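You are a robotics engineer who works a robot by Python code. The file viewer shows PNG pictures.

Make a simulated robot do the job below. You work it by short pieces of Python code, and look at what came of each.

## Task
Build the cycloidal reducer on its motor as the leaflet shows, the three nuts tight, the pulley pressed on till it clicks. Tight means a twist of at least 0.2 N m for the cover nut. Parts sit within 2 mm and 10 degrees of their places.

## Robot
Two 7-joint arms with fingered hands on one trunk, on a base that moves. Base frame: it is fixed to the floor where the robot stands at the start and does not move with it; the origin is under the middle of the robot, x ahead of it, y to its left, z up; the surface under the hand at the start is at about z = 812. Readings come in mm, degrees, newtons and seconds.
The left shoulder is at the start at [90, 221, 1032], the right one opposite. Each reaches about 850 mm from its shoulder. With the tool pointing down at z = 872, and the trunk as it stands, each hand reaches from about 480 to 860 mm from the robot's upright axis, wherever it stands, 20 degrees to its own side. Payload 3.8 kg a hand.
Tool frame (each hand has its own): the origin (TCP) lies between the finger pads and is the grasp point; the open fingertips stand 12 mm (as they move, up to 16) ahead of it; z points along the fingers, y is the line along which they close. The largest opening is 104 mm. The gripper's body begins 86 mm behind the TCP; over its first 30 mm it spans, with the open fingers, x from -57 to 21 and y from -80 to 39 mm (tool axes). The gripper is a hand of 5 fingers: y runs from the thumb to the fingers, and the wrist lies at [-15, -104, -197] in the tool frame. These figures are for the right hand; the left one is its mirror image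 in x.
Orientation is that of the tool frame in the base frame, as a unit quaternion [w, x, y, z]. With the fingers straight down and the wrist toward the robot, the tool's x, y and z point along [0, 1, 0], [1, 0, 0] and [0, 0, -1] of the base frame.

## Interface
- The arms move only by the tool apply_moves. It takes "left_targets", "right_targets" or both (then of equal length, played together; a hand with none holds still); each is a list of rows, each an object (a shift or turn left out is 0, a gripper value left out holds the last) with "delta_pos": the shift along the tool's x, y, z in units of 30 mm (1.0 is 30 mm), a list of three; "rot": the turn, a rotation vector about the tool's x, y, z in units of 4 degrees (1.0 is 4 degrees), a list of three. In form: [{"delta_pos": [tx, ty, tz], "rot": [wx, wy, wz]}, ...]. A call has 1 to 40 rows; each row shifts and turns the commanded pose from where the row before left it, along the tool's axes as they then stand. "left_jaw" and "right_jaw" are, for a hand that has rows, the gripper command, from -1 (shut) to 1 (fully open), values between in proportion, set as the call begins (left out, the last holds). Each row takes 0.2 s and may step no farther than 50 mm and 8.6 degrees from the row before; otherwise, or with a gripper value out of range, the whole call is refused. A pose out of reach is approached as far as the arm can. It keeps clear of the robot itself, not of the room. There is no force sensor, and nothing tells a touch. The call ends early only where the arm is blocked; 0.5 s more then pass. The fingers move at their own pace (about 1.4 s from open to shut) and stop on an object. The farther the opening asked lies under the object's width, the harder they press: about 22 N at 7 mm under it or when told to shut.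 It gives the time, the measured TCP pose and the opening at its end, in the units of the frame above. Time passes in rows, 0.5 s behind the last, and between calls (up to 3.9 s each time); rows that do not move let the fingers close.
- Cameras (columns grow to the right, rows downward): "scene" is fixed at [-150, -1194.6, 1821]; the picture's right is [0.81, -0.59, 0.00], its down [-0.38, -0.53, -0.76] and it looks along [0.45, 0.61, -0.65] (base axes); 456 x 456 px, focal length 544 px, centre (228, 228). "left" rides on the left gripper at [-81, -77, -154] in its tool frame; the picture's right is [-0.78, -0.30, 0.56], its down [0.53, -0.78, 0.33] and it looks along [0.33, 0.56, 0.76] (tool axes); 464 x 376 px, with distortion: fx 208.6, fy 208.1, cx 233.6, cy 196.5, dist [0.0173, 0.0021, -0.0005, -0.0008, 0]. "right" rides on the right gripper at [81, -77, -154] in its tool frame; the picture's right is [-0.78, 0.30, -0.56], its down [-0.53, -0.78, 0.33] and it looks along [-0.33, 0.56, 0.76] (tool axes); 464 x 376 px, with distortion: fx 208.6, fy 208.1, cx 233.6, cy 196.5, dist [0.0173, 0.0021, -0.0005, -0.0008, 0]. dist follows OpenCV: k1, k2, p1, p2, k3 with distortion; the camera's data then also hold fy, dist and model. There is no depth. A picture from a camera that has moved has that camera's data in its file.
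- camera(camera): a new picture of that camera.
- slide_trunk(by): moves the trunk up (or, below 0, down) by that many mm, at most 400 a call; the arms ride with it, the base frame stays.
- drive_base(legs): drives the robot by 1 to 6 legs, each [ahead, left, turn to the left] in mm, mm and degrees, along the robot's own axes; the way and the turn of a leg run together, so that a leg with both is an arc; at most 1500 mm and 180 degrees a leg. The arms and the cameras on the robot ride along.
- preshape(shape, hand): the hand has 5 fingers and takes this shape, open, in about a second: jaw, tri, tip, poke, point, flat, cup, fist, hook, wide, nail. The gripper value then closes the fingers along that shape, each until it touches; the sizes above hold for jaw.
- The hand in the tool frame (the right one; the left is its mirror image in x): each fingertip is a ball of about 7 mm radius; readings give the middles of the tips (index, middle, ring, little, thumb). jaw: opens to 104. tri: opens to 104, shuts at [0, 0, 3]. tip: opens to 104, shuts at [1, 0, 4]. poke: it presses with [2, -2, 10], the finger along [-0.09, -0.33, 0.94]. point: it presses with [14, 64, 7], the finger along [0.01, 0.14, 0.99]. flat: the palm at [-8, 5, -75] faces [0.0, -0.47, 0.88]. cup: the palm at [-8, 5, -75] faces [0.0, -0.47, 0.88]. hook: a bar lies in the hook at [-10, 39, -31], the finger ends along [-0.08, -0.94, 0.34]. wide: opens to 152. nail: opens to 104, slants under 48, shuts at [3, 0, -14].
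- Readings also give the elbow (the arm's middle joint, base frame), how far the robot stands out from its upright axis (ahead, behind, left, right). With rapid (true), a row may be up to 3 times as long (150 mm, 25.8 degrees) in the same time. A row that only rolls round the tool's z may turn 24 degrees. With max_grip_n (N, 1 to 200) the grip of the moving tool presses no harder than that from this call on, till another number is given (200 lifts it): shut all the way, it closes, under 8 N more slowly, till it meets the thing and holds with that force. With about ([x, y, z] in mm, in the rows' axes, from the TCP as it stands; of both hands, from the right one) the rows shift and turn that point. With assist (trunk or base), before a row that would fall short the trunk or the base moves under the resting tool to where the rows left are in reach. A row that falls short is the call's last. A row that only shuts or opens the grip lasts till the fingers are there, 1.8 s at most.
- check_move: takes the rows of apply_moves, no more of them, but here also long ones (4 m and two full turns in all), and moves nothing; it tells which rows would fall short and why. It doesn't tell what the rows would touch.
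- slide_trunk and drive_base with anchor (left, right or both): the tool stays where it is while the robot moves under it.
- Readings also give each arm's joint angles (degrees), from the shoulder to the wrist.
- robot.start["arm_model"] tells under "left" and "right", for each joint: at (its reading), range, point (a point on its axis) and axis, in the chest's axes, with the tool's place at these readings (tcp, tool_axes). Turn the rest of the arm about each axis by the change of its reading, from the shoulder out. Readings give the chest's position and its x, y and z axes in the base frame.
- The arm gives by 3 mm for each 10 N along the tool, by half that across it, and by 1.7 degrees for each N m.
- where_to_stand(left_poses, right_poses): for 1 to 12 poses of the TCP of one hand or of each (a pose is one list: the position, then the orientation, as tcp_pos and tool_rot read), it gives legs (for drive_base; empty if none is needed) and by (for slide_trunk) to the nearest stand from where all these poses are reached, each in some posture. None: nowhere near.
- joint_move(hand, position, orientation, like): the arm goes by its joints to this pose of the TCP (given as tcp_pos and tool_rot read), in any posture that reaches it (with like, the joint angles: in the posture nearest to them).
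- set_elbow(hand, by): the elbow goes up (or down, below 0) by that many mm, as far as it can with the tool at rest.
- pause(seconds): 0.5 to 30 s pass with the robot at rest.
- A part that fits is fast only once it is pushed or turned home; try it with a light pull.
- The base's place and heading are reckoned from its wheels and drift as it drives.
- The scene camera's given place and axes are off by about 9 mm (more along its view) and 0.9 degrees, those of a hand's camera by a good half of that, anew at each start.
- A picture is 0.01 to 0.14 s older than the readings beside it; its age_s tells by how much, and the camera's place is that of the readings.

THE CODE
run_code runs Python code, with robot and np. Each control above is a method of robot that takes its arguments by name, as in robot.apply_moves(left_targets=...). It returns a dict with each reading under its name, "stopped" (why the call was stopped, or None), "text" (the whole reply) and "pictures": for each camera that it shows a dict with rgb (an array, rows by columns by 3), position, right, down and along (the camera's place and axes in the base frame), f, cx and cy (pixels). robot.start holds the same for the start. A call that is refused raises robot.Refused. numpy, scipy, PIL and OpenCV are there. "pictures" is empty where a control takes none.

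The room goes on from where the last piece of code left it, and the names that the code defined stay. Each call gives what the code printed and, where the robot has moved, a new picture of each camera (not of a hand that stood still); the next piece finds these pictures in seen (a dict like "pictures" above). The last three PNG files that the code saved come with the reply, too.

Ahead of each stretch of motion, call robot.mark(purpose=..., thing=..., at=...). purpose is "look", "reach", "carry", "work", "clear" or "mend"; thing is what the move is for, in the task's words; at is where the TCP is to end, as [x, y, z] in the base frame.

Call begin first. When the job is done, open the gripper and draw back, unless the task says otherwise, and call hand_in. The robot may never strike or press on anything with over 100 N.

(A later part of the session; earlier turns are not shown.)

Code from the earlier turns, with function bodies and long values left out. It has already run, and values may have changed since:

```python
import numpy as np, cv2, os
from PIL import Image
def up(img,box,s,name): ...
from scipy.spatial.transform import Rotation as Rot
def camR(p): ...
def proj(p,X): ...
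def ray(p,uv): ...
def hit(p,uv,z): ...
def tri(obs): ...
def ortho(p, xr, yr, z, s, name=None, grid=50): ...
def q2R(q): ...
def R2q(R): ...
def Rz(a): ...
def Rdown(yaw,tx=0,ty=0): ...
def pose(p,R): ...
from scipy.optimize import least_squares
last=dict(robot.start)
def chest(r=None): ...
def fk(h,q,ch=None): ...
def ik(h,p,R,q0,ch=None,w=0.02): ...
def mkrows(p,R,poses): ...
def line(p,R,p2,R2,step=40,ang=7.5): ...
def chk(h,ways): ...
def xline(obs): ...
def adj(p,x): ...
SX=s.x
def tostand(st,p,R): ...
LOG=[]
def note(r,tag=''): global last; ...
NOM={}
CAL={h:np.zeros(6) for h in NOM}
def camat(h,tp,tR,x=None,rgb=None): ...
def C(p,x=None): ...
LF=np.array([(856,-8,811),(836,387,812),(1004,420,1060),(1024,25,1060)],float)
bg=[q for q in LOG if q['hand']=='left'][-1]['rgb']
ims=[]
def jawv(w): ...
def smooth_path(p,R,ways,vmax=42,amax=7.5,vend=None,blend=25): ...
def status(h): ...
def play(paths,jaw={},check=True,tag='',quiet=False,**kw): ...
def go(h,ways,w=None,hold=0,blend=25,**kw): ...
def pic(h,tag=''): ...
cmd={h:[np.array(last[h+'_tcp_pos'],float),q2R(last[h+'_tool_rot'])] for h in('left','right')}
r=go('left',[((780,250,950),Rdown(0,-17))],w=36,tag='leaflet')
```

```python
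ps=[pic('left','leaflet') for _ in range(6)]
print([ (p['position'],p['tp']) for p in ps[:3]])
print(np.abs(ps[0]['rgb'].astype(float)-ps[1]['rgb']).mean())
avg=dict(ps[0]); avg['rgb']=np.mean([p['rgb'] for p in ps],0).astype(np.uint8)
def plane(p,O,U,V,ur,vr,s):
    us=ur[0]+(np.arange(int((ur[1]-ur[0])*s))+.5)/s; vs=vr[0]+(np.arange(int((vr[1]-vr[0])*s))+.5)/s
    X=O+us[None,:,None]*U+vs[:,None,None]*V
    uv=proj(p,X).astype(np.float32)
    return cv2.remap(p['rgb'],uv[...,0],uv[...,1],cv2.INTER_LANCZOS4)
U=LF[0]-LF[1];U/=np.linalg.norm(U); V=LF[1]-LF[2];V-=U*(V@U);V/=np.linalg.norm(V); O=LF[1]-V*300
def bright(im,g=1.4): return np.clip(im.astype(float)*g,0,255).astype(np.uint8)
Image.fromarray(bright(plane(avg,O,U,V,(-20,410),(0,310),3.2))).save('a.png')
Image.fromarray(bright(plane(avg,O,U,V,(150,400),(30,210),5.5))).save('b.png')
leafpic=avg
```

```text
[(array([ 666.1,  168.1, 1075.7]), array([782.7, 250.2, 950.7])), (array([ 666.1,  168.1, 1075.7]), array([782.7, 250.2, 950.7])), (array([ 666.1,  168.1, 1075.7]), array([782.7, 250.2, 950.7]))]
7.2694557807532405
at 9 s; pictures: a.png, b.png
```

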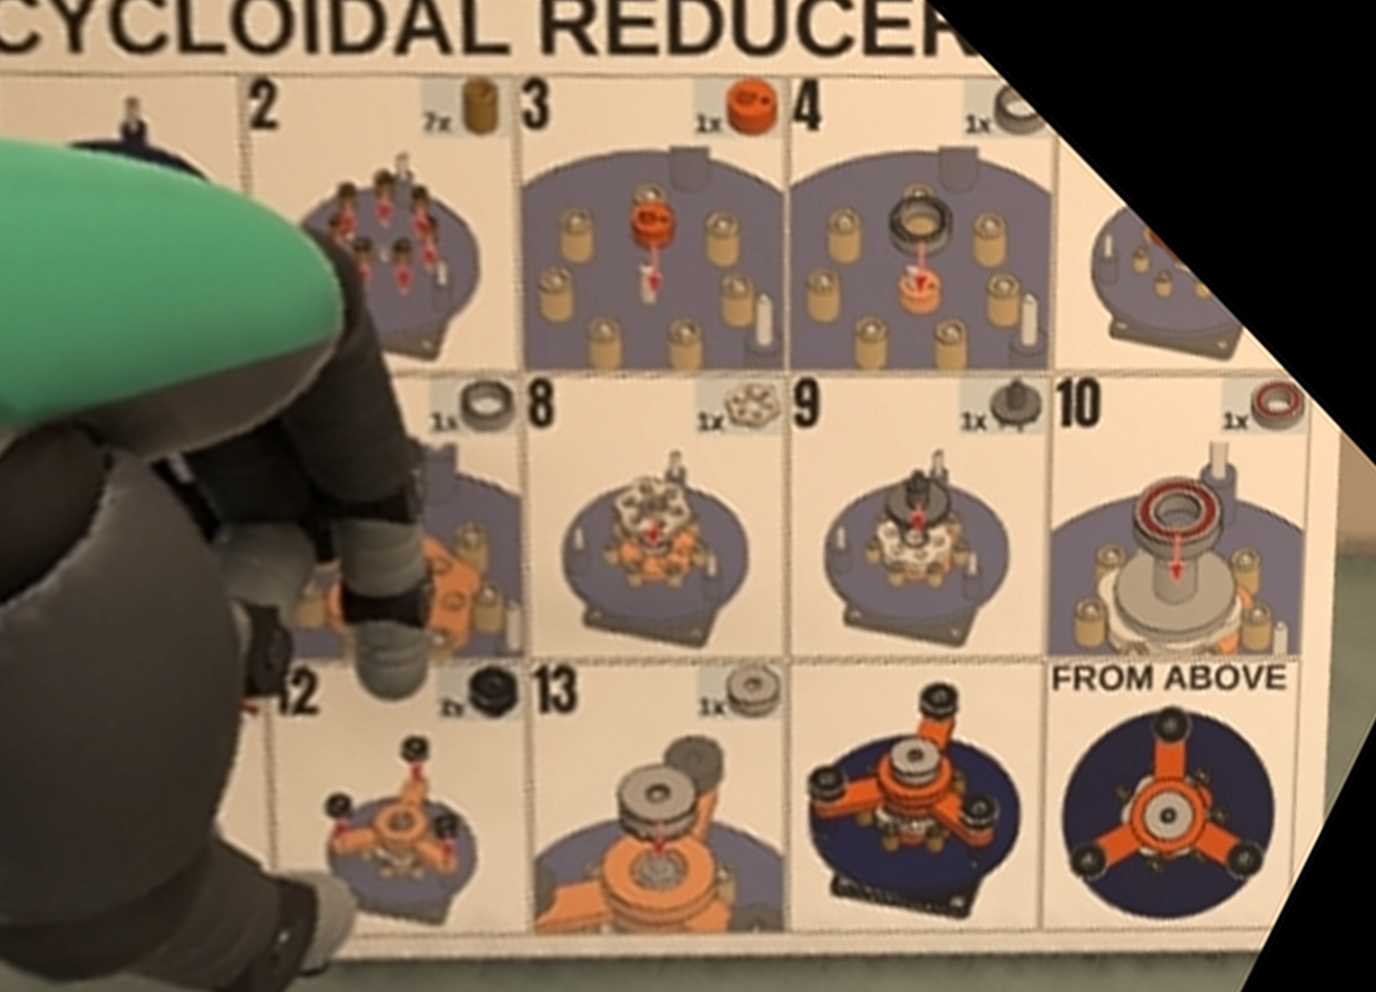

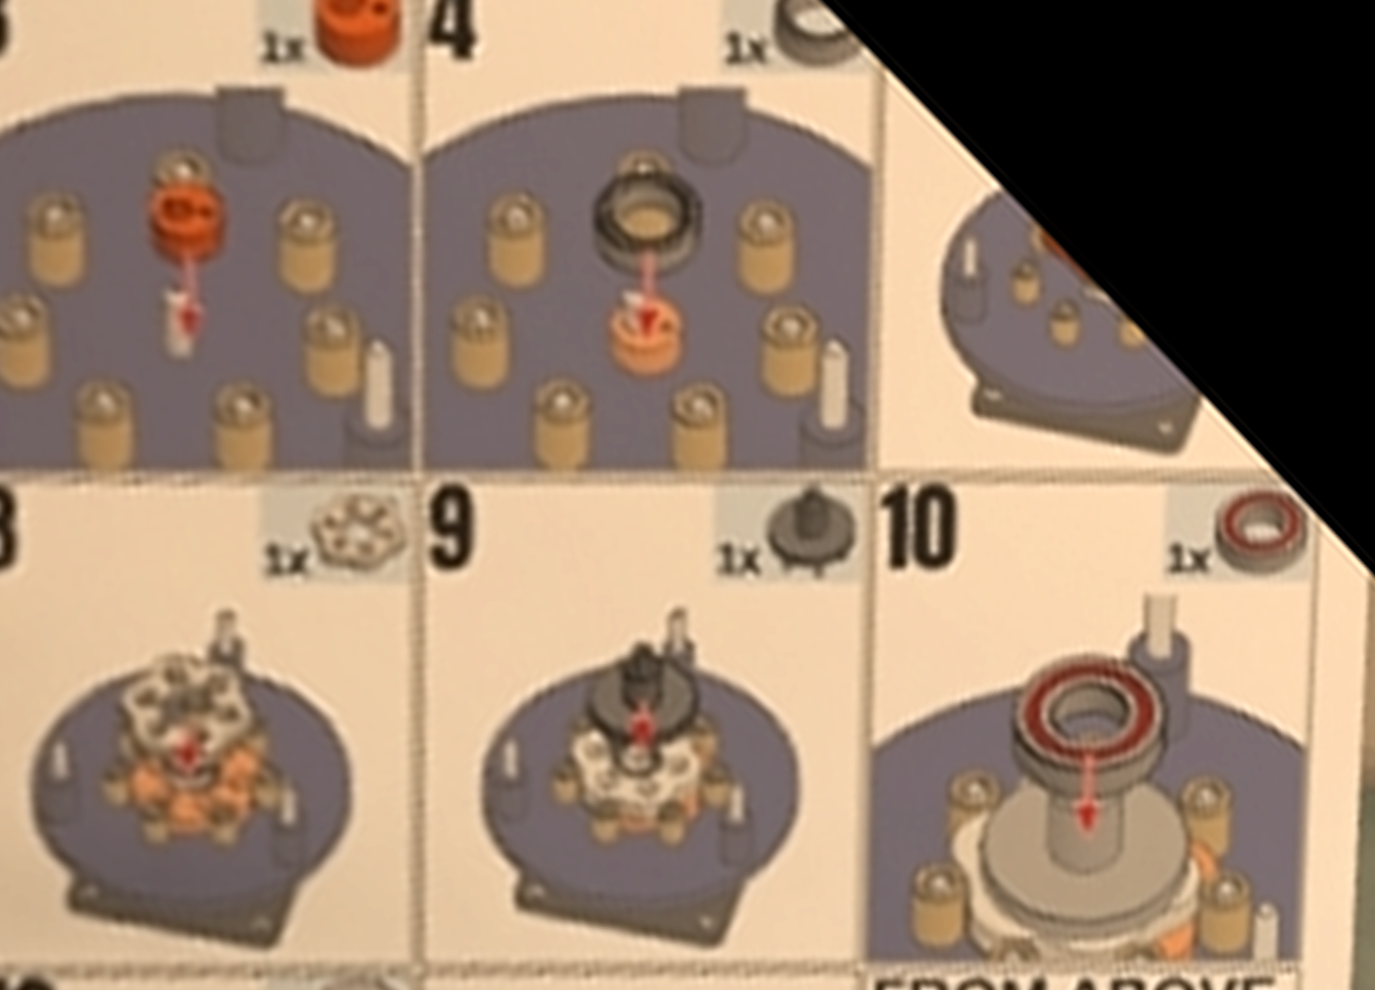

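```python
def apic(h,tag='',n=4):
    """mean of a few pictures at rest"""
    if h=='scene':
        ps=[robot.camera(camera=h)['pictures'][h] for _ in range(n)]
        p=adj(ps[0],SX); p['rgb']=np.mean([q['rgb'] for q in ps],0).round().astype(np.uint8); return p
    k=len(LOG); ps=[pic(h,tag) for _ in range(n)]
    p=ps[-1]; p['rgb']=np.mean([q['rgb'] for q in ps],0).round().astype(np.uint8)
    del LOG[k:]; LOG.append(p); p['i']=k; return p
del LOG[-6:]; LOG.append(leafpic)
robot.mark(purpose='reach',thing='roller',at=[755,95,865])
go('left',[((755,95,865),Rdown(-5))],w=30,hold=1)
p=apic('left','r4hover')
def zoom(p,ctr,half,s,name=None,marks=[],g=1.3,circles=[],curves=[]):
    """crop with true pixel ticks; marks are 3D points"""
    c=C(p) if 'hand' in p else p
    ctr=np.array(ctr,float)
    if len(ctr)==3: ctr=proj(c,ctr)
    hx,hy=(half,half) if np.isscalar(half) else half
    x0,y0=int(round(ctr[0]-hx)),int(round(ctr[1]-hy))
    M=np.array([[1/s,0,x0],[0,1/s,y0]])
    im=cv2.warpAffine(p['rgb'],M,(2*hx*s,2*hy*s),flags=cv2.INTER_CUBIC|cv2.WARP_INVERSE_MAP)
    im=np.ascontiguousarray((255*(im/255.)**(1/g)).astype(np.uint8))
    T=lambda uv:((np.asarray(uv)-[x0,y0])*s)
    st=10 if hx<=70 else 20
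    for u in range((x0//st+1)*st,x0+2*hx,st):
        cv2.line(im,((u-x0)*s,0),((u-x0)*s,8),(255,255,0),1); cv2.putText(im,str(u),((u-x0)*s-12,20),0,0.4,(255,255,0),1)
    for v in range((y0//st+1)*st,y0+2*hy,st):
        cv2.line(im,(0,(v-y0)*s),(8,(v-y0)*s),(255,255,0),1); cv2.putText(im,str(v),(10,(v-y0)*s+4),0,0.4,(255,255,0),1)
    for X in marks:
        uv=proj(c,X) if len(X)==3 else X
        cv2.drawMarker(im,tuple(int(round(a)) for a in T(uv)),(0,255,255),cv2.MARKER_CROSS,9,1)
    for X,rad in circles:
        a=np.linspace(0,2*np.pi,60); curves=curves+[np.array(X)+rad*np.c_[np.cos(a),np.sin(a),0*a]]
    for cu in curves:
        cv2.polylines(im,[(T(proj(c,cu))*16).astype(np.int32)],False,(0,255,0),1,cv2.LINE_AA,4)
    if name: Image.fromarray(im).save(name)
    return im
def ballcurve(p,X,rad):
    c=C(p); d=X-c['position']; d/=np.linalg.norm(d); e=np.cross(d,[0,0,1]); e/=np.linalg.norm(e); f=np.cross(d,e)
    a=np.linspace(0,2*np.pi,40); return X+rad*(np.outer(np.cos(a),e)+np.outer(np.sin(a),f))
def tipsW(p): return [p['tp']+p['tR']@p['tips'][i] for i in(0,4)]
zoom(p,(250,235),60,9,'a.png',curves=[ballcurve(p,X,7) for X in tipsW(p)],marks=[np.array([755,95,828.]),np.array([755,95,812.])],g=1.6)
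Image.fromarray(bright(plane(C(p),O,U,V,(-20,410),(0,310),3.0))).save('b.png')
```

```text
left tcp [755.   93.6 864.3] err [ 0.  -1.4 -0.7] roterr [ 0.01  0.16 -0.11] w 30.5 elbow [364.7, 259.7, 987.5] q [ 95  19 -64  65  54 -72  27]
at 11 s; pictures: scene, left, a.png, b.png
```

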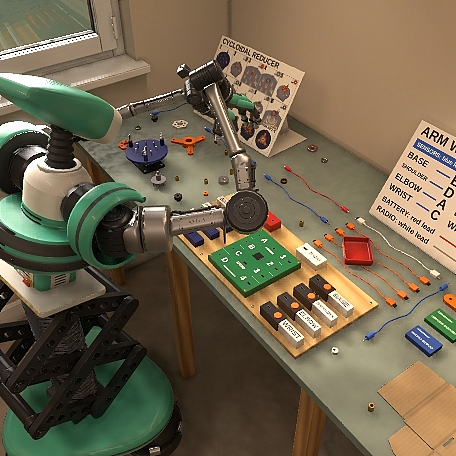

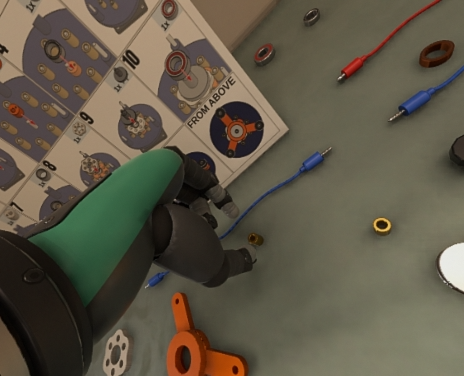

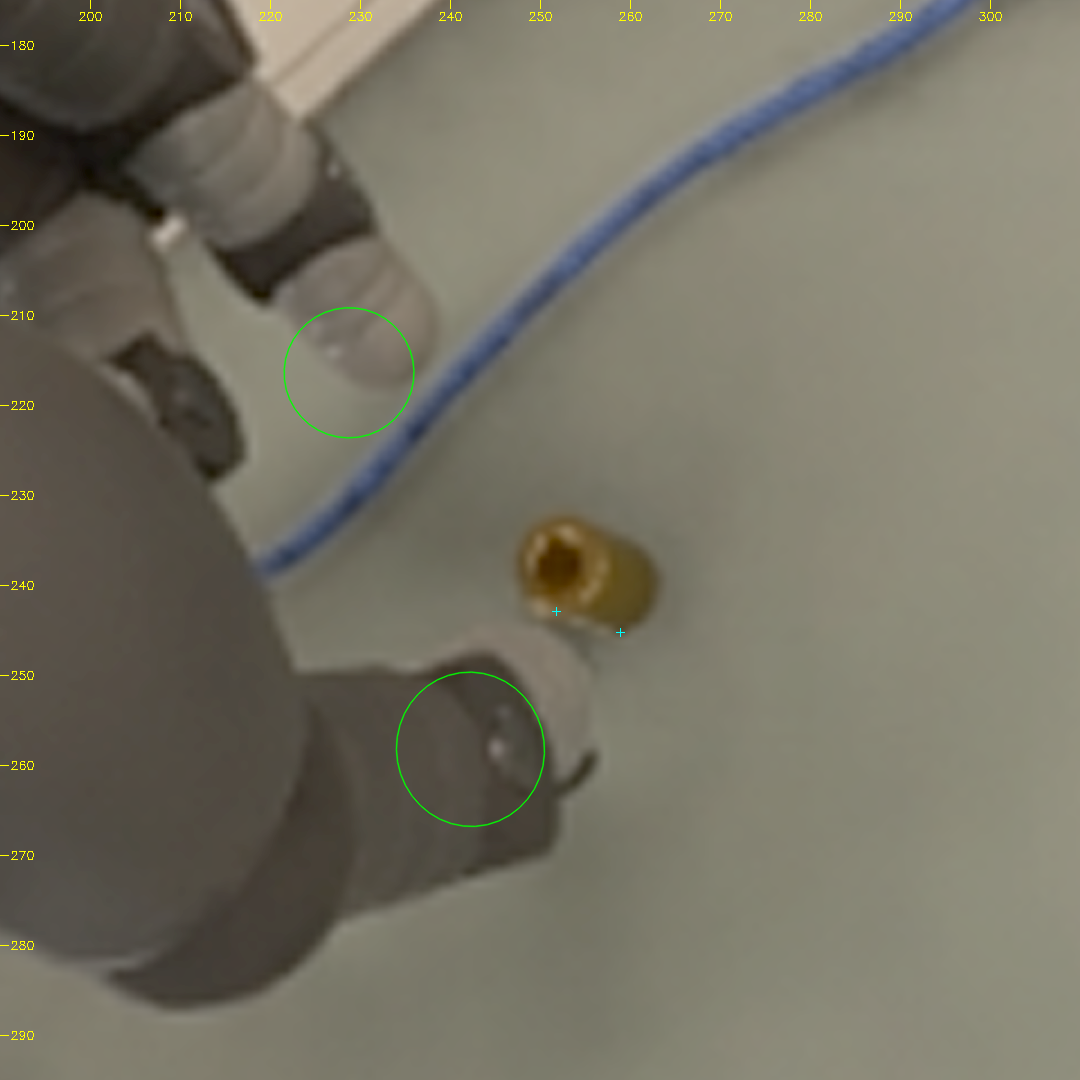

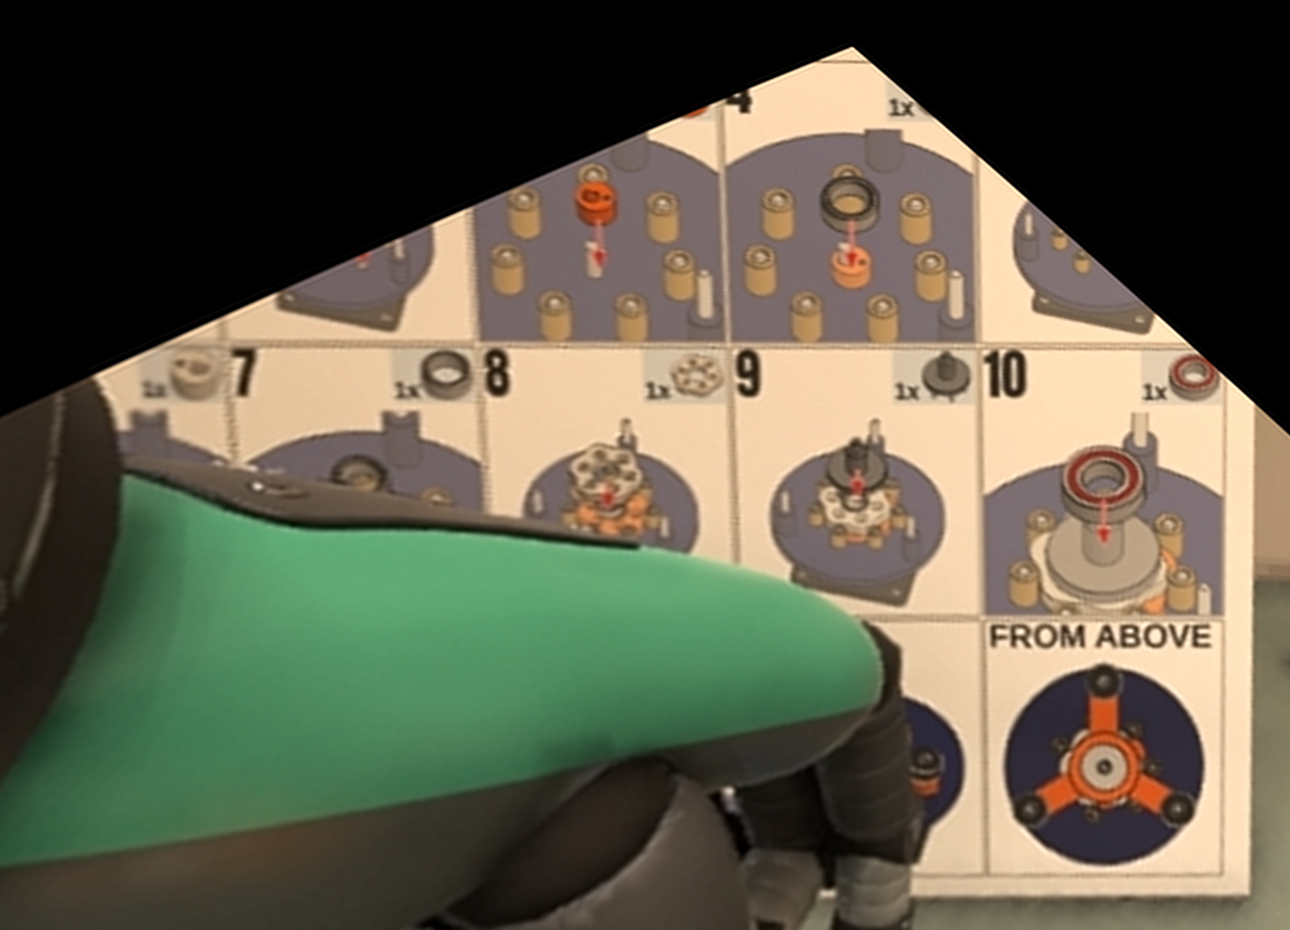

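```python
LL=[q for q in LOG if q['hand']=='left']
print([(q['tag'],(q['tR'].T@(q['position']-q['tp'])).round(2)) for q in LL])
feats=dict(r4=(757,95,828),r3=(706,-8,828),covF=(748,226,820),covC=(695,222,832),covR=(660,170,820),wd=(716,366,818),redb=(1003,-57,819),silv=(984,-132,818),brown=(803,-142,820),BR=(856,-8,811),plugR=(797,-22,816))
rows=[]
for q in LL:
    row=[]
    for n,X in feats.items():
        uv=proj(C(q),np.array(X,float))
        if 0<uv[0]<464 and 0<uv[1]<376: im=zoom(q,np.array(X,float),14,5,marks=[np.array(X,float)],g=1.5)
        else: im=np.zeros((140,140,3),np.uint8)
        cv2.putText(im,n,(60,132),0,0.5,(255,255,255),1); row.append(im)
    rows.append(np.hstack(row))
Image.fromarray(np.vstack(rows)).save('a.png')
zoom(LL[0],(245,245),85,6,'b.png',curves=[ballcurve(LL[0],X,7) for X in tipsW(LL[0])],g=1.6)
zoom(LL[2],(240,235),50,9,'c.png',curves=[ballcurve(LL[2],X,7) for X in tipsW(LL[2])],g=1.6)
```

```text
[('start', array([ -82. ,  -76.8, -154.6])), ('leaflet', array([ -81.56,  -75.27, -153.76])), ('r4hover', array([ -80.82,  -76.65, -153.57]))]
at 11 s; pictures: a.png, b.png, c.png
```

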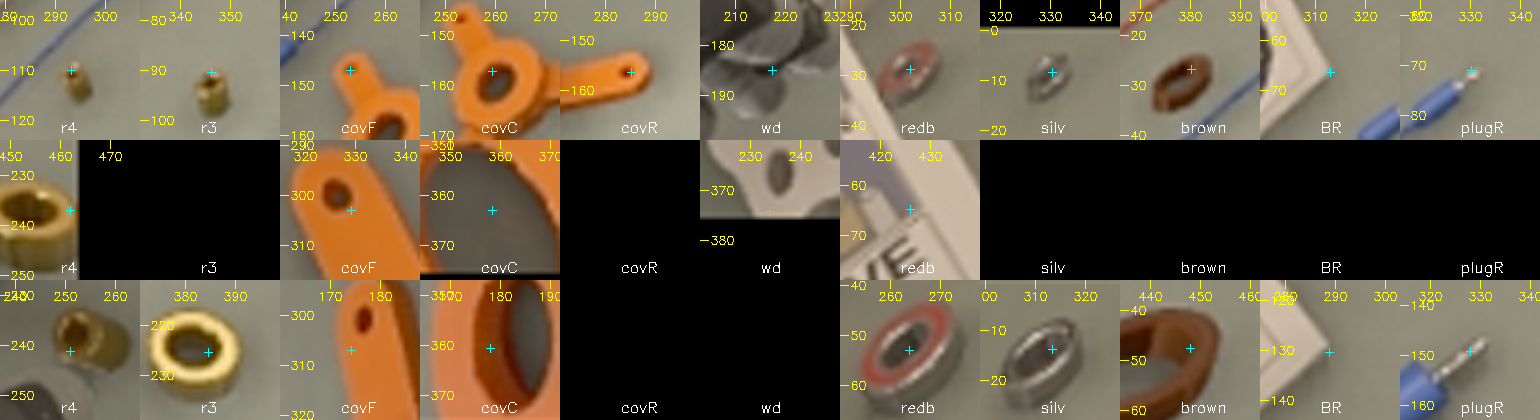

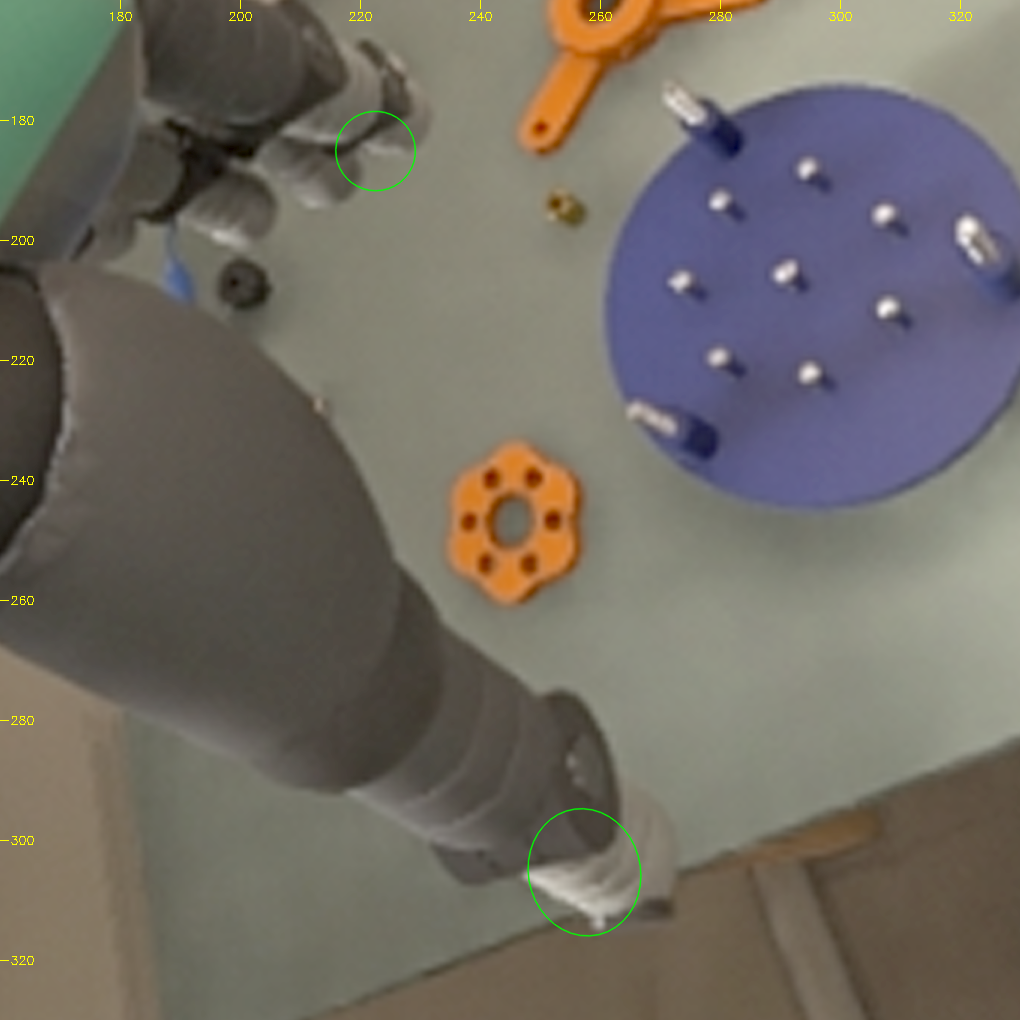

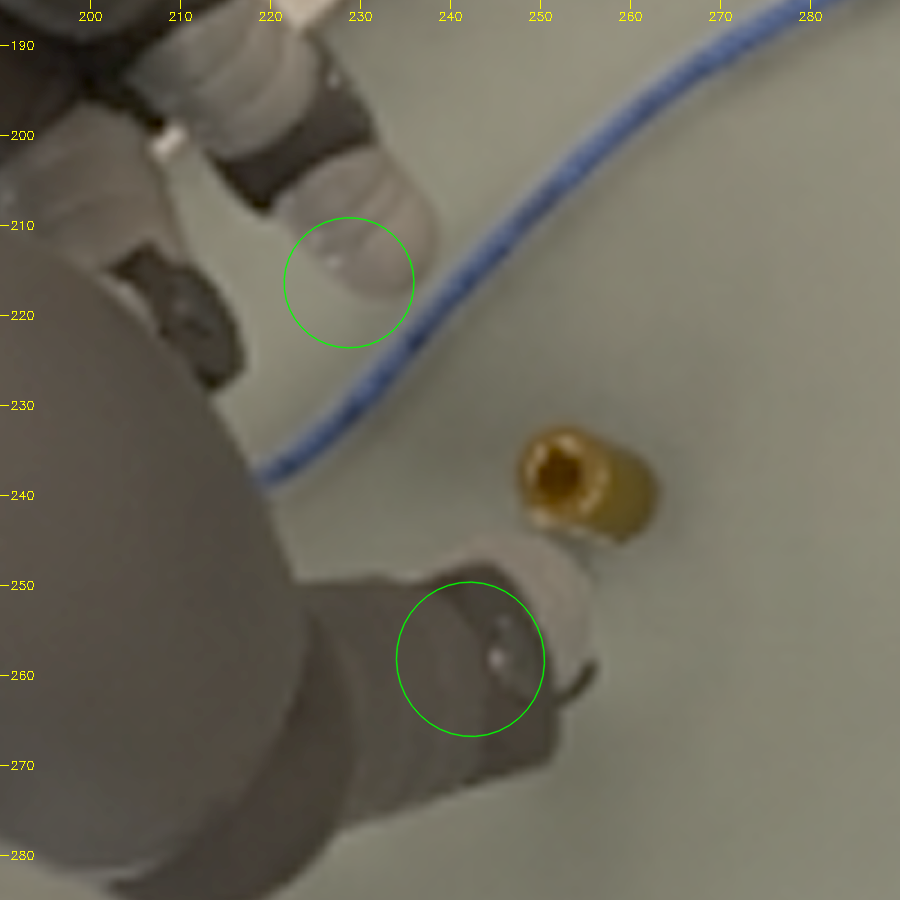

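```python
Mn={'left':np.array([[-0.78,-0.30,0.56],[0.53,-0.78,0.33],[0.33,0.56,0.76]])}
M0=NOM['left'][1]
for q in LL:
    Rt=camR(q).T@M0
    print(q['tag'],(Rt.T@(q['position']-q['tp'])).round(2),np.degrees(Rot.from_matrix(q['tR'].T@Rt).as_rotvec()).round(2), (camR(q)@(q['tp']-q['position'])).round(2))
r=robot.camera(camera='left'); print(r['text']); print({k:v for k,v in r['pictures']['left'].items() if k!='rgb'})
print(os.listdir('.'))
```

```text
start [ -82.   -76.8 -154.6] [-0.  0.  0.] [ -0.35  35.37 187.81]
leaflet [ -82.    -75.39 -153.47] [ 0.08 -0.13  0.07] [ -0.56  36.09 186.17]
r4hover [ -80.79  -76.18 -153.82] [-0.24 -0.05 -0.12] [  0.33  34.94 186.47]
taken
{'position': array([ 671.9,   19.9, 1018.1]), 'right': array([-0.3619, -0.7481, -0.5562]), 'down': array([-0.7276,  0.5997, -0.333 ]), 'along': array([ 0.5826,  0.2842, -0.7614]), 'f': 208.6, 'cx': 233.6, 'cy': 196.5, 'fy': 208.1, 'dist': array([ 0.0173,  0.0021, -0.0005, -0.0008,  0.    ]), 'model': 'radial', 'age_s': 0.048}
['now.json', '.link', '.new', 'a.png', '.mark', 'c.png', '.shown', 'printed.txt', 'pics', 'b.png']
at 11 s; pictures: none, as the robot has not moved
```

```python
NOM['left']=(np.array([-81.3,-76.6,-154.0]),NOM['left'][1]); NOM['right']=(np.array([81.3,-76.6,-154.0]),NOM['right'][1])
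def toolpose(q):
    """mean of the tool pose from the reading and from the picture's camera data"""
    c,M=NOM[q['hand']]; Rt=camR(q).T@M; tp=q['position']-Rt@c
    R=Rot.from_matrix([Rt,q['tR']]).mean().as_matrix()
    return (tp+q['tp'])/2,R
def C(q,x=None,d=None):
    if 'pose' not in q: q['pose']=toolpose(q)
    tp,R=q['pose']; d=q.get('d',np.zeros(6)) if d is None else d
    return camat(q['hand'],tp+d[:3],Rot.from_rotvec(np.radians(d[3:])).as_matrix()@R,x,q['rgb'])
def TP(q):
    C(q); tp,R=q['pose']; d=q.get('d',np.zeros(6)); return tp+d[:3],Rot.from_rotvec(np.radians(d[3:])).as_matrix()@R
def tipsW(q):
    tp,R=TP(q); return [tp+R@q['tips'][i] for i in(0,4)]
# dense matches on the leaflet and table through rectified patches
def match_plane(qa,qb,O,U,V,pts,half=14,s=2,sr=10,thr=0.8):
    out=[]
    ca,cb=C(qa),C(qb)
    for u,v in pts:
        X=O+u*U+v*V; ua=proj(ca,X); ub=proj(cb,X)
        if not all(8<a[0]<456 and 8<a[1]<368 for a in(ua,ub)): continue
        A=cv2.cvtColor(plane(ca,O,U,V,(u-half,u+half),(v-half,v+half),s),cv2.COLOR_RGB2GRAY)
        B=cv2.cvtColor(plane(cb,O,U,V,(u-half-sr,u+half+sr),(v-half-sr,v+half+sr),s),cv2.COLOR_RGB2GRAY)
        A=cv2.GaussianBlur(A,(0,0),2);B=cv2.GaussianBlur(B,(0,0),2)
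        ev=np.linalg.eigvalsh(np.cov(np.array([g.ravel() for g in np.gradient(A.astype(float))])))
        if ev[0]<1.0: continue
        m=cv2.matchTemplate(B,A,cv2.TM_CCOEFF_NORMED); _,mx,_,(i,j)=cv2.minMaxLoc(m)
        if mx<thr or not(0<i<m.shape[1]-1 and 0<j<m.shape[0]-1): continue
        di=(m[j,i-1]-m[j,i+1])/(2*(m[j,i-1]-2*m[j,i]+m[j,i+1])); dj=(m[j-1,i]-m[j+1,i])/(2*(m[j-1,i]-2*m[j,i]+m[j+1,i]))
        X2=X+((i+di)/s-sr)*U+((j+dj)/s-sr)*V
        out.append(((u,v),ua,proj(cb,X2),mx))
    return out
pts=[(u,v) for u in range(20,390,30) for v in range(30,290,30)]
OBS={}  # name -> list of (picture, uv)
for qb in (LL[0],LL[2]):
    ms=match_plane(LL[1],qb,O,U,V,pts,thr=0.88); print(len(ms))
    for k,ua,ub,mx in ms:
        OBS.setdefault(('lf',)+k,[(LL[1],ua)]).append((qb,ub))
OBS['r4']=[(LL[0],(294.6,111.0)),(LL[1],(454.0,236.6)),(LL[2],(252.2,237.6))]
OBS['covF']=[(LL[0],(253.6,147.2)),(LL[1],(326.6,300.0)),(LL[2],(176.6,300.6))]
OBS['BR']=[(LL[0],(313.3,67.0)),(LL[2],(288.6,129.0))]
TIPS={'left':[(LL[2],0,(230.7,210.8)),(LL[2],4,(246.5,253.0))],'right':[]}
def bundle(keys=None,extra=None,verbose=True,hands=('left','right')):
    keys=keys or list(OBS)
    pics=[]
    for k in keys:
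        for q,_ in OBS[k]:
            if not any(q is a for a in pics): pics.append(q)
    pi={id(q):i for i,q in enumerate(pics)}
    X0=np.array([tri([(C(q),uv) for q,uv in OBS[k]])[0] for k in keys])
    per=[[(j,uv) for j,k in enumerate(keys) for q,uv in OBS[k] if q is a] for a in pics]
    per=[(np.array([j for j,_ in l]),np.array([uv for _,uv in l],float)) for l in per]
    def un(x): return {'left':x[:6],'right':x[6:12]},x[12:12+6*len(pics)].reshape(-1,6),x[12+6*len(pics):].reshape(-1,3)
    def f(x):
        cal,D,X=un(x); r=[]
        for a,d,(js,uv) in zip(pics,D,per): r.append((proj(C(a,cal[a['hand']],d),X[js])-uv).ravel()/0.35)
        r=[np.concatenate(r)]; r[0]=np.sign(r[0])*np.sqrt(2*(np.sqrt(1+r[0]**2)-1))
        for a,d in zip(pics,D): r.append(d/(np.array([2,2,.6,.15,.15,.3]) if a['tag']=='start' else np.array([.45,.45,.45,.12,.12,.12])))
        for h in cal:
            r.append(cal[h]/np.array([4,4,4,.5,.5,.5]))
            for q,i,uv in TIPS[h]: r.append((proj(camat(h,np.zeros(3),np.eye(3),cal[h]),q['tips'][i])-uv)/1.0)
        if extra: r.append(np.atleast_1d(extra(dict(zip(keys,X)))))
        return np.concatenate(r)
    x0=np.r_[CAL['left'],CAL['right'],np.concatenate([a.get('d',np.zeros(6)) for a in pics]),X0.ravel()]
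    s=least_squares(f,x0,max_nfev=30)
    cal,D,X=un(s.x); cov=np.linalg.pinv(s.jac.T@s.jac); sd=np.sqrt(np.diag(cov))
    for h in hands: CAL[h]=cal[h].copy()
    for a,d in zip(pics,D): a['d']=d.copy()
    if verbose:
        for h,o in(('left',0),('right',6)): print(h,CAL[h].round(2),'sd',sd[o:o+6].round(2))
        for a,d,(js,uv) in zip(pics,D,per): print(' ',a['hand'][0],a['tag'],d.round(2),len(js),'med',np.median(np.linalg.norm(proj(C(a),X[js])-uv,axis=1)).round(2))
    return dict(zip(keys,X))
PT=bundle()
print({k:v.round(1) for k,v in PT.items() if isinstance(k,str)})
```

```text
75
43
left [ 4.66 -1.93  1.13 -0.03 -0.07 -0.3 ] sd [1.37 1.17 2.34 0.21 0.2  0.24]
right [-0.  0. -0. -0.  0. -0.] sd [4.  4.  4.  0.5 0.5 0.5]
  l leaflet [ 0.08 -0.11 -0.1   0.03  0.03 -0.08] 77 med 0.05
  l start [-0.69  0.46  0.06 -0.07 -0.03  0.06] 78 med 0.09
  l r4hover [-0.05  0.08  0.06  0.02 -0.03  0.09] 46 med 0.06
{'r4': array([762.4, 101.2, 817.4]), 'covF': array([753.5, 233.7, 810.3]), 'BR': array([866.6,  -3.6, 799.5])}
at 11 s; pictures: none, as the robot has not moved
```

```python
ZT=800.
q=LL[2]
r3=hit(C(q),(381.4,224.6),817); print('r3',r3.round(1)); r4=PT['r4']
a=zoom(q,r4,22,14,circles=[(r4,6),(r4,3),(r4-[0,0,17],6)],g=1.5)
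b=zoom(q,r3,22,14,circles=[(r3,6),(r3,3),(r3-[0,0,17],6)],g=1.5)
c=zoom(LL[1],r4,22,14,circles=[(r4,6),(r4,3),(r4-[0,0,17],6)],g=1.5)
Image.fromarray(np.hstack([a,b,c])).save('a.png')
zoom(q,(240,235),45,10,'b.png',curves=[ballcurve(q,X,7) for X in tipsW(q)],g=1.6)
print(TP(q)[0],cmd['left'][0])
```

```text
r3 [708.8  -2.5 817. ]
[755.18352781  93.91611408 864.27239726] [755.  95. 865.]
at 11 s; pictures: a.png, b.png
```

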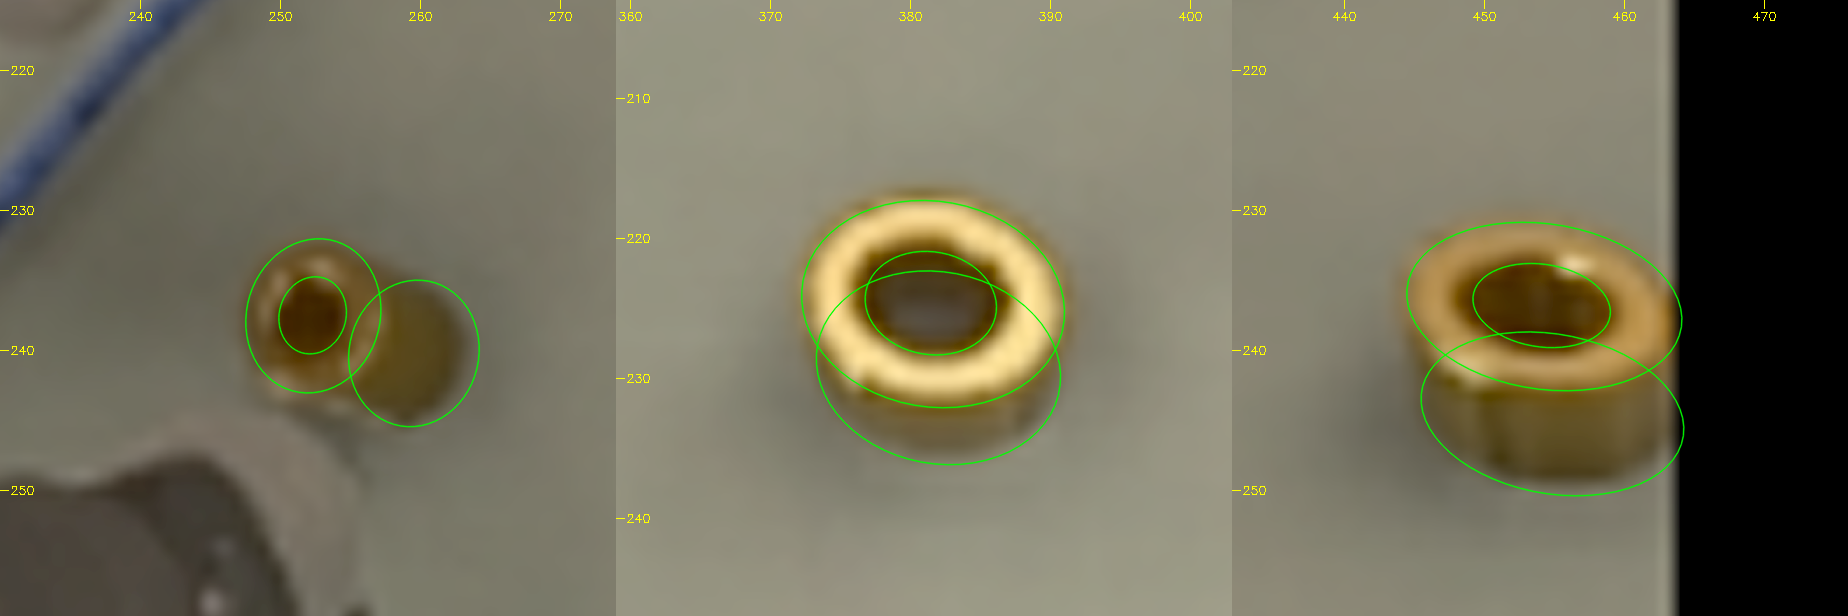

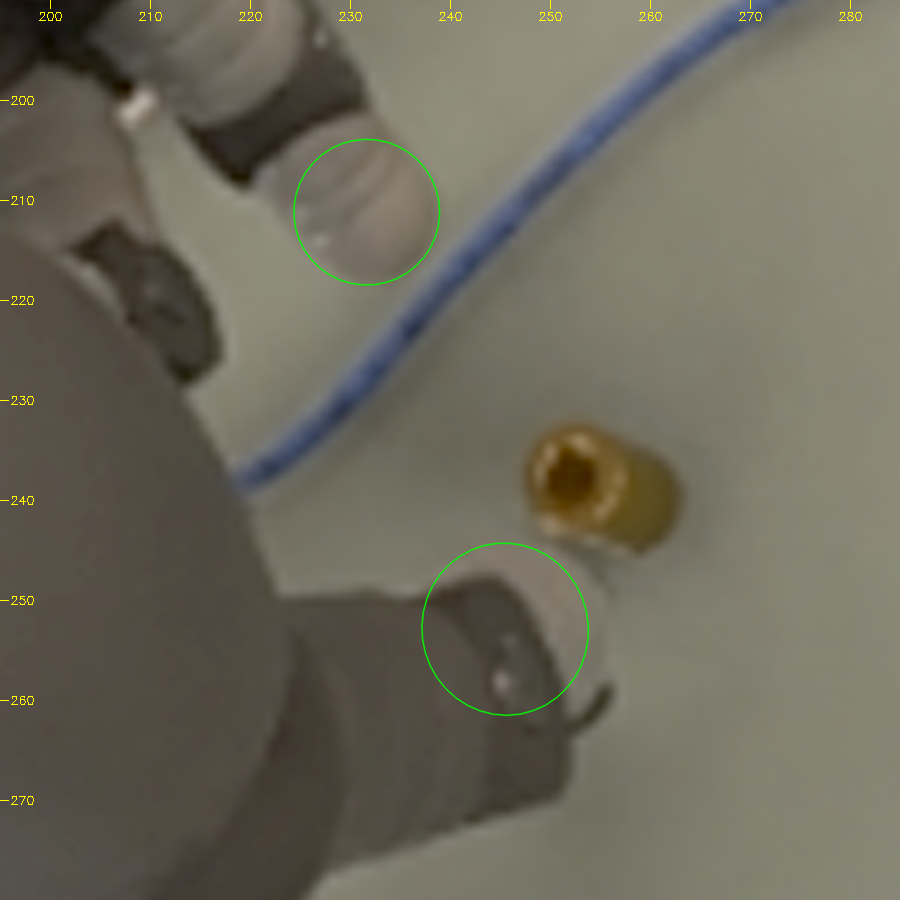

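```python
robot.mark(purpose='reach',thing='roller',at=[762.6,102,815.5])
go('left',[((762.6,102,840),Rdown(-5)),((762.6,102,815.5),Rdown(-5),15)],hold=1)
q=apic('left','r4grasp')
r4=PT['r4']
zoom(q,(240,235),45,10,'a.png',curves=[ballcurve(q,X,7) for X in tipsW(q)],circles=[(r4,6),(r4,3),(r4-[0,0,15],6)],g=1.6)
print(TP(q)[0],tipsW(q))
```

```text
left tcp [763.9  99.1 814.4] err [ 1.3 -2.9 -1.1] roterr [ 0.    0.   -0.11] w 30.5 elbow [362.6, 255.8, 967.2] q [ 91  18 -65  62  52 -66  25]
[764.39469332  99.92704351 814.08965234] [array([786.18489305,  97.69194373, 810.70564222]), array([743.27082155, 101.70376611, 811.67401615])]
at 12 s; pictures: scene, left, a.png
```

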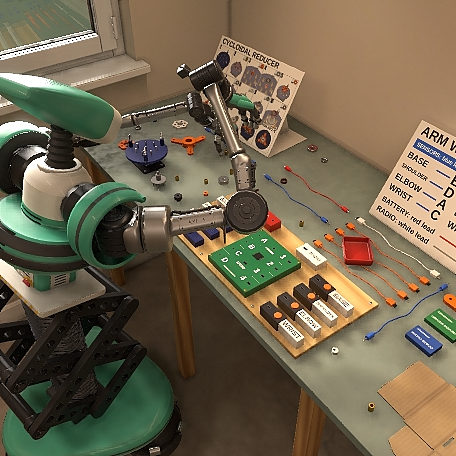

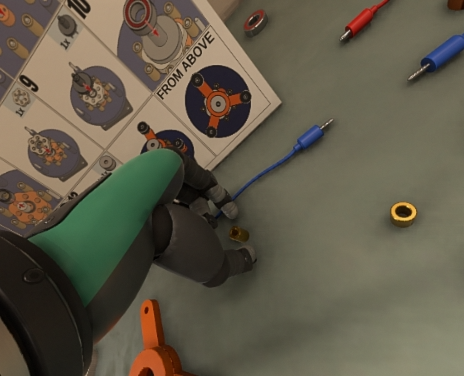

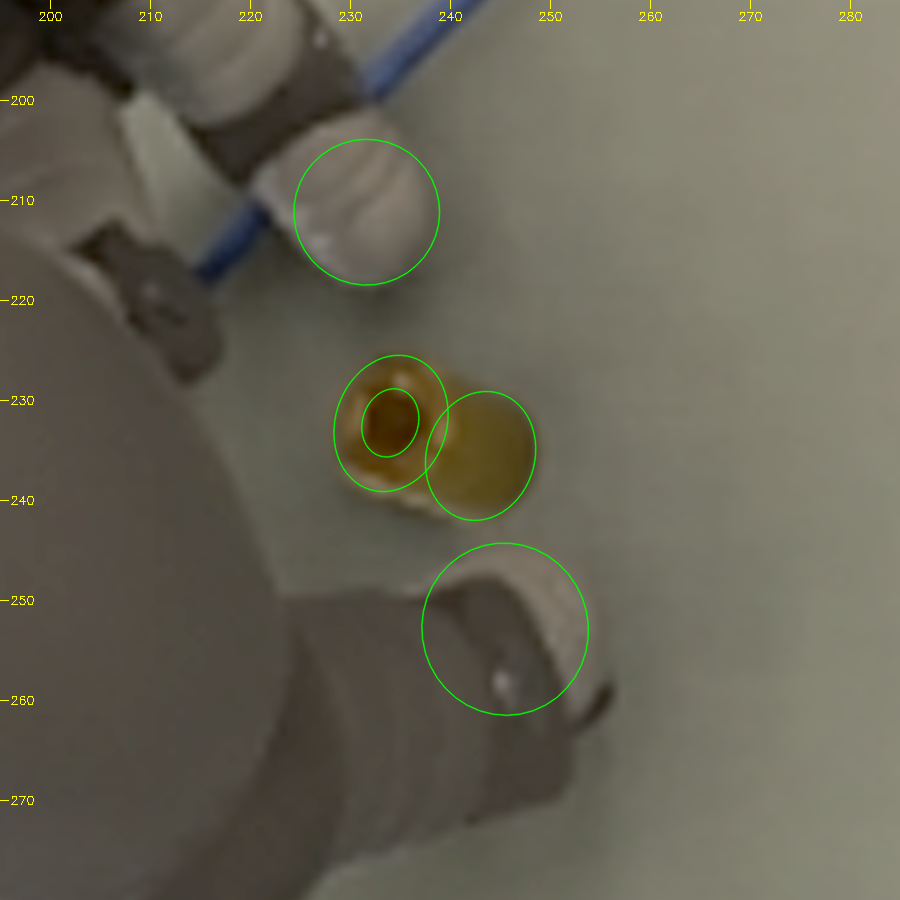

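```python
def shift(h,d,n=1,w=None,hold=0,**kw):
    p,R=cmd[h]; d=np.array(d,float)
    path=[(p+d*k/n,R) for k in range(1,n+1)]
    return play({h:path+[path[-1]]*hold},jaw={} if w is None else {h:w},check=False,**kw)
shift('left',(-2.2,1.5,0.3),w=0,hold=4,max_grip_n=10)
print(last['left_fingertips'])
q=apic('left','r4held')
zoom(q,(240,235),45,10,'a.png',curves=[ballcurve(q,X,7) for X in tipsW(q)],circles=[(r4,6),(r4,3),(r4-[0,0,15],6)],g=1.6)
print(TP(q)[0],tipsW(q))
```

```text
left tcp [762.3 102.  813.9] err [ 1.9 -1.5 -1.9] roterr [ 0.    0.   -0.11] w 7.5 elbow [359.7, 258.8, 964.8] q [ 90  19 -64  63  52 -66  26]
[[-1.7, 12.0, 4.2], [9.4, -3.6, -47.3], [24.7, -6.5, -56.2], [37.3, -7.6, -62.2], [-0.2, -10.4, 3.0]]
[762.22984817 101.77565973 814.56582952] [array([774.03751371,  99.01446044, 810.38434498]), array([751.85838745, 102.50445888, 811.5489347 ])]
at 14 s; pictures: scene, left, a.png
```

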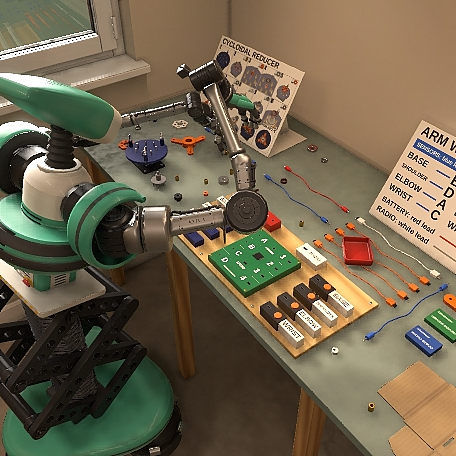

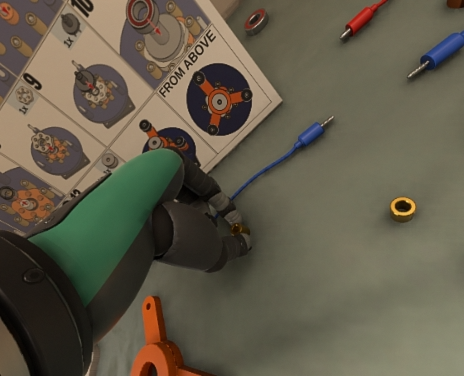

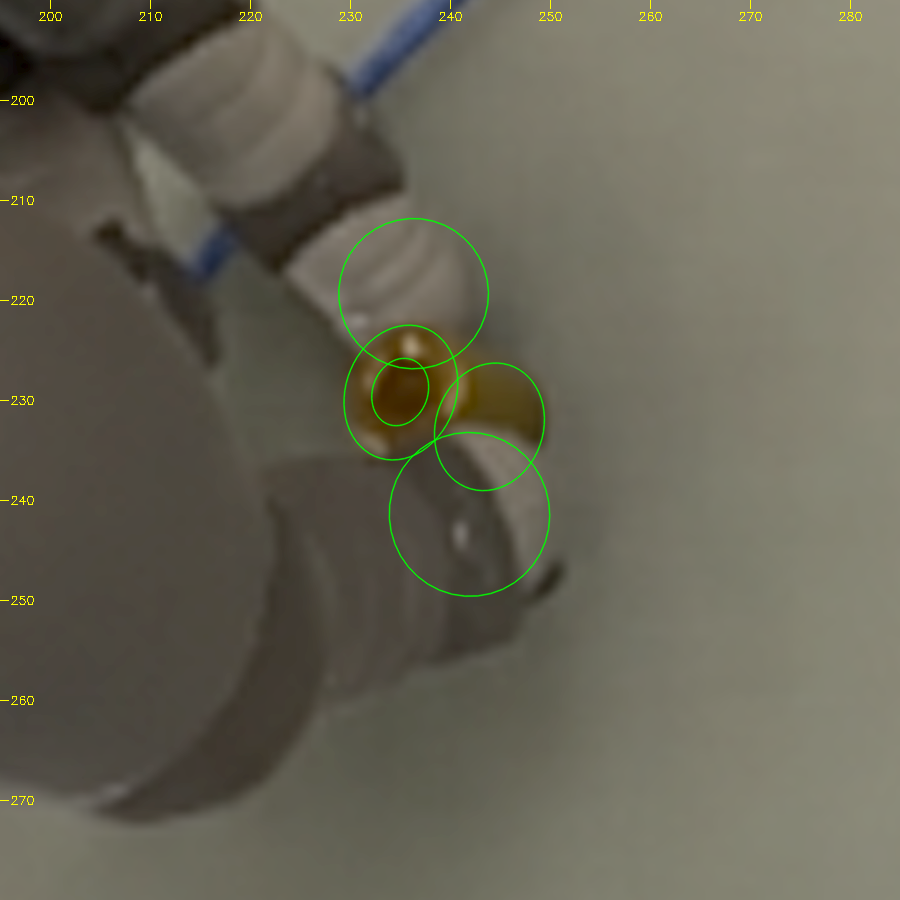

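```python
ct=camat('left',np.zeros(3),np.eye(3),rgb=LL[2]['rgb'])
# side view of the hand on the plane x=+10 (tool)
im=plane(ct,np.array([10.,0,0]),np.array([0,1.,0]),np.array([0,0,1.]),(-70,70),(-90,30),7)
im=np.ascontiguousarray((255*(im/255.)**(1/1.7)).astype(np.uint8))
for y in range(-60,70,20):
    for z in range(-80,30,20):
        cv2.drawMarker(im,((y+70)*7,(z+90)*7),(255,255,0),0,6); cv2.putText(im,f'{y},{z}',((y+70)*7+3,(z+90)*7-3),0,.35,(255,255,0))
Image.fromarray(im).save('a.png')
qr=apic('right','park0',6); zoom(qr,np.array([740,110,860.]),70,7,'b.png',g=1.5)
sc=apic('scene',n=6); zoom(sc,(165,135),55,10,'c.png',g=1.4)
```

```text
at 14 s; pictures: a.png, b.png, c.png
```

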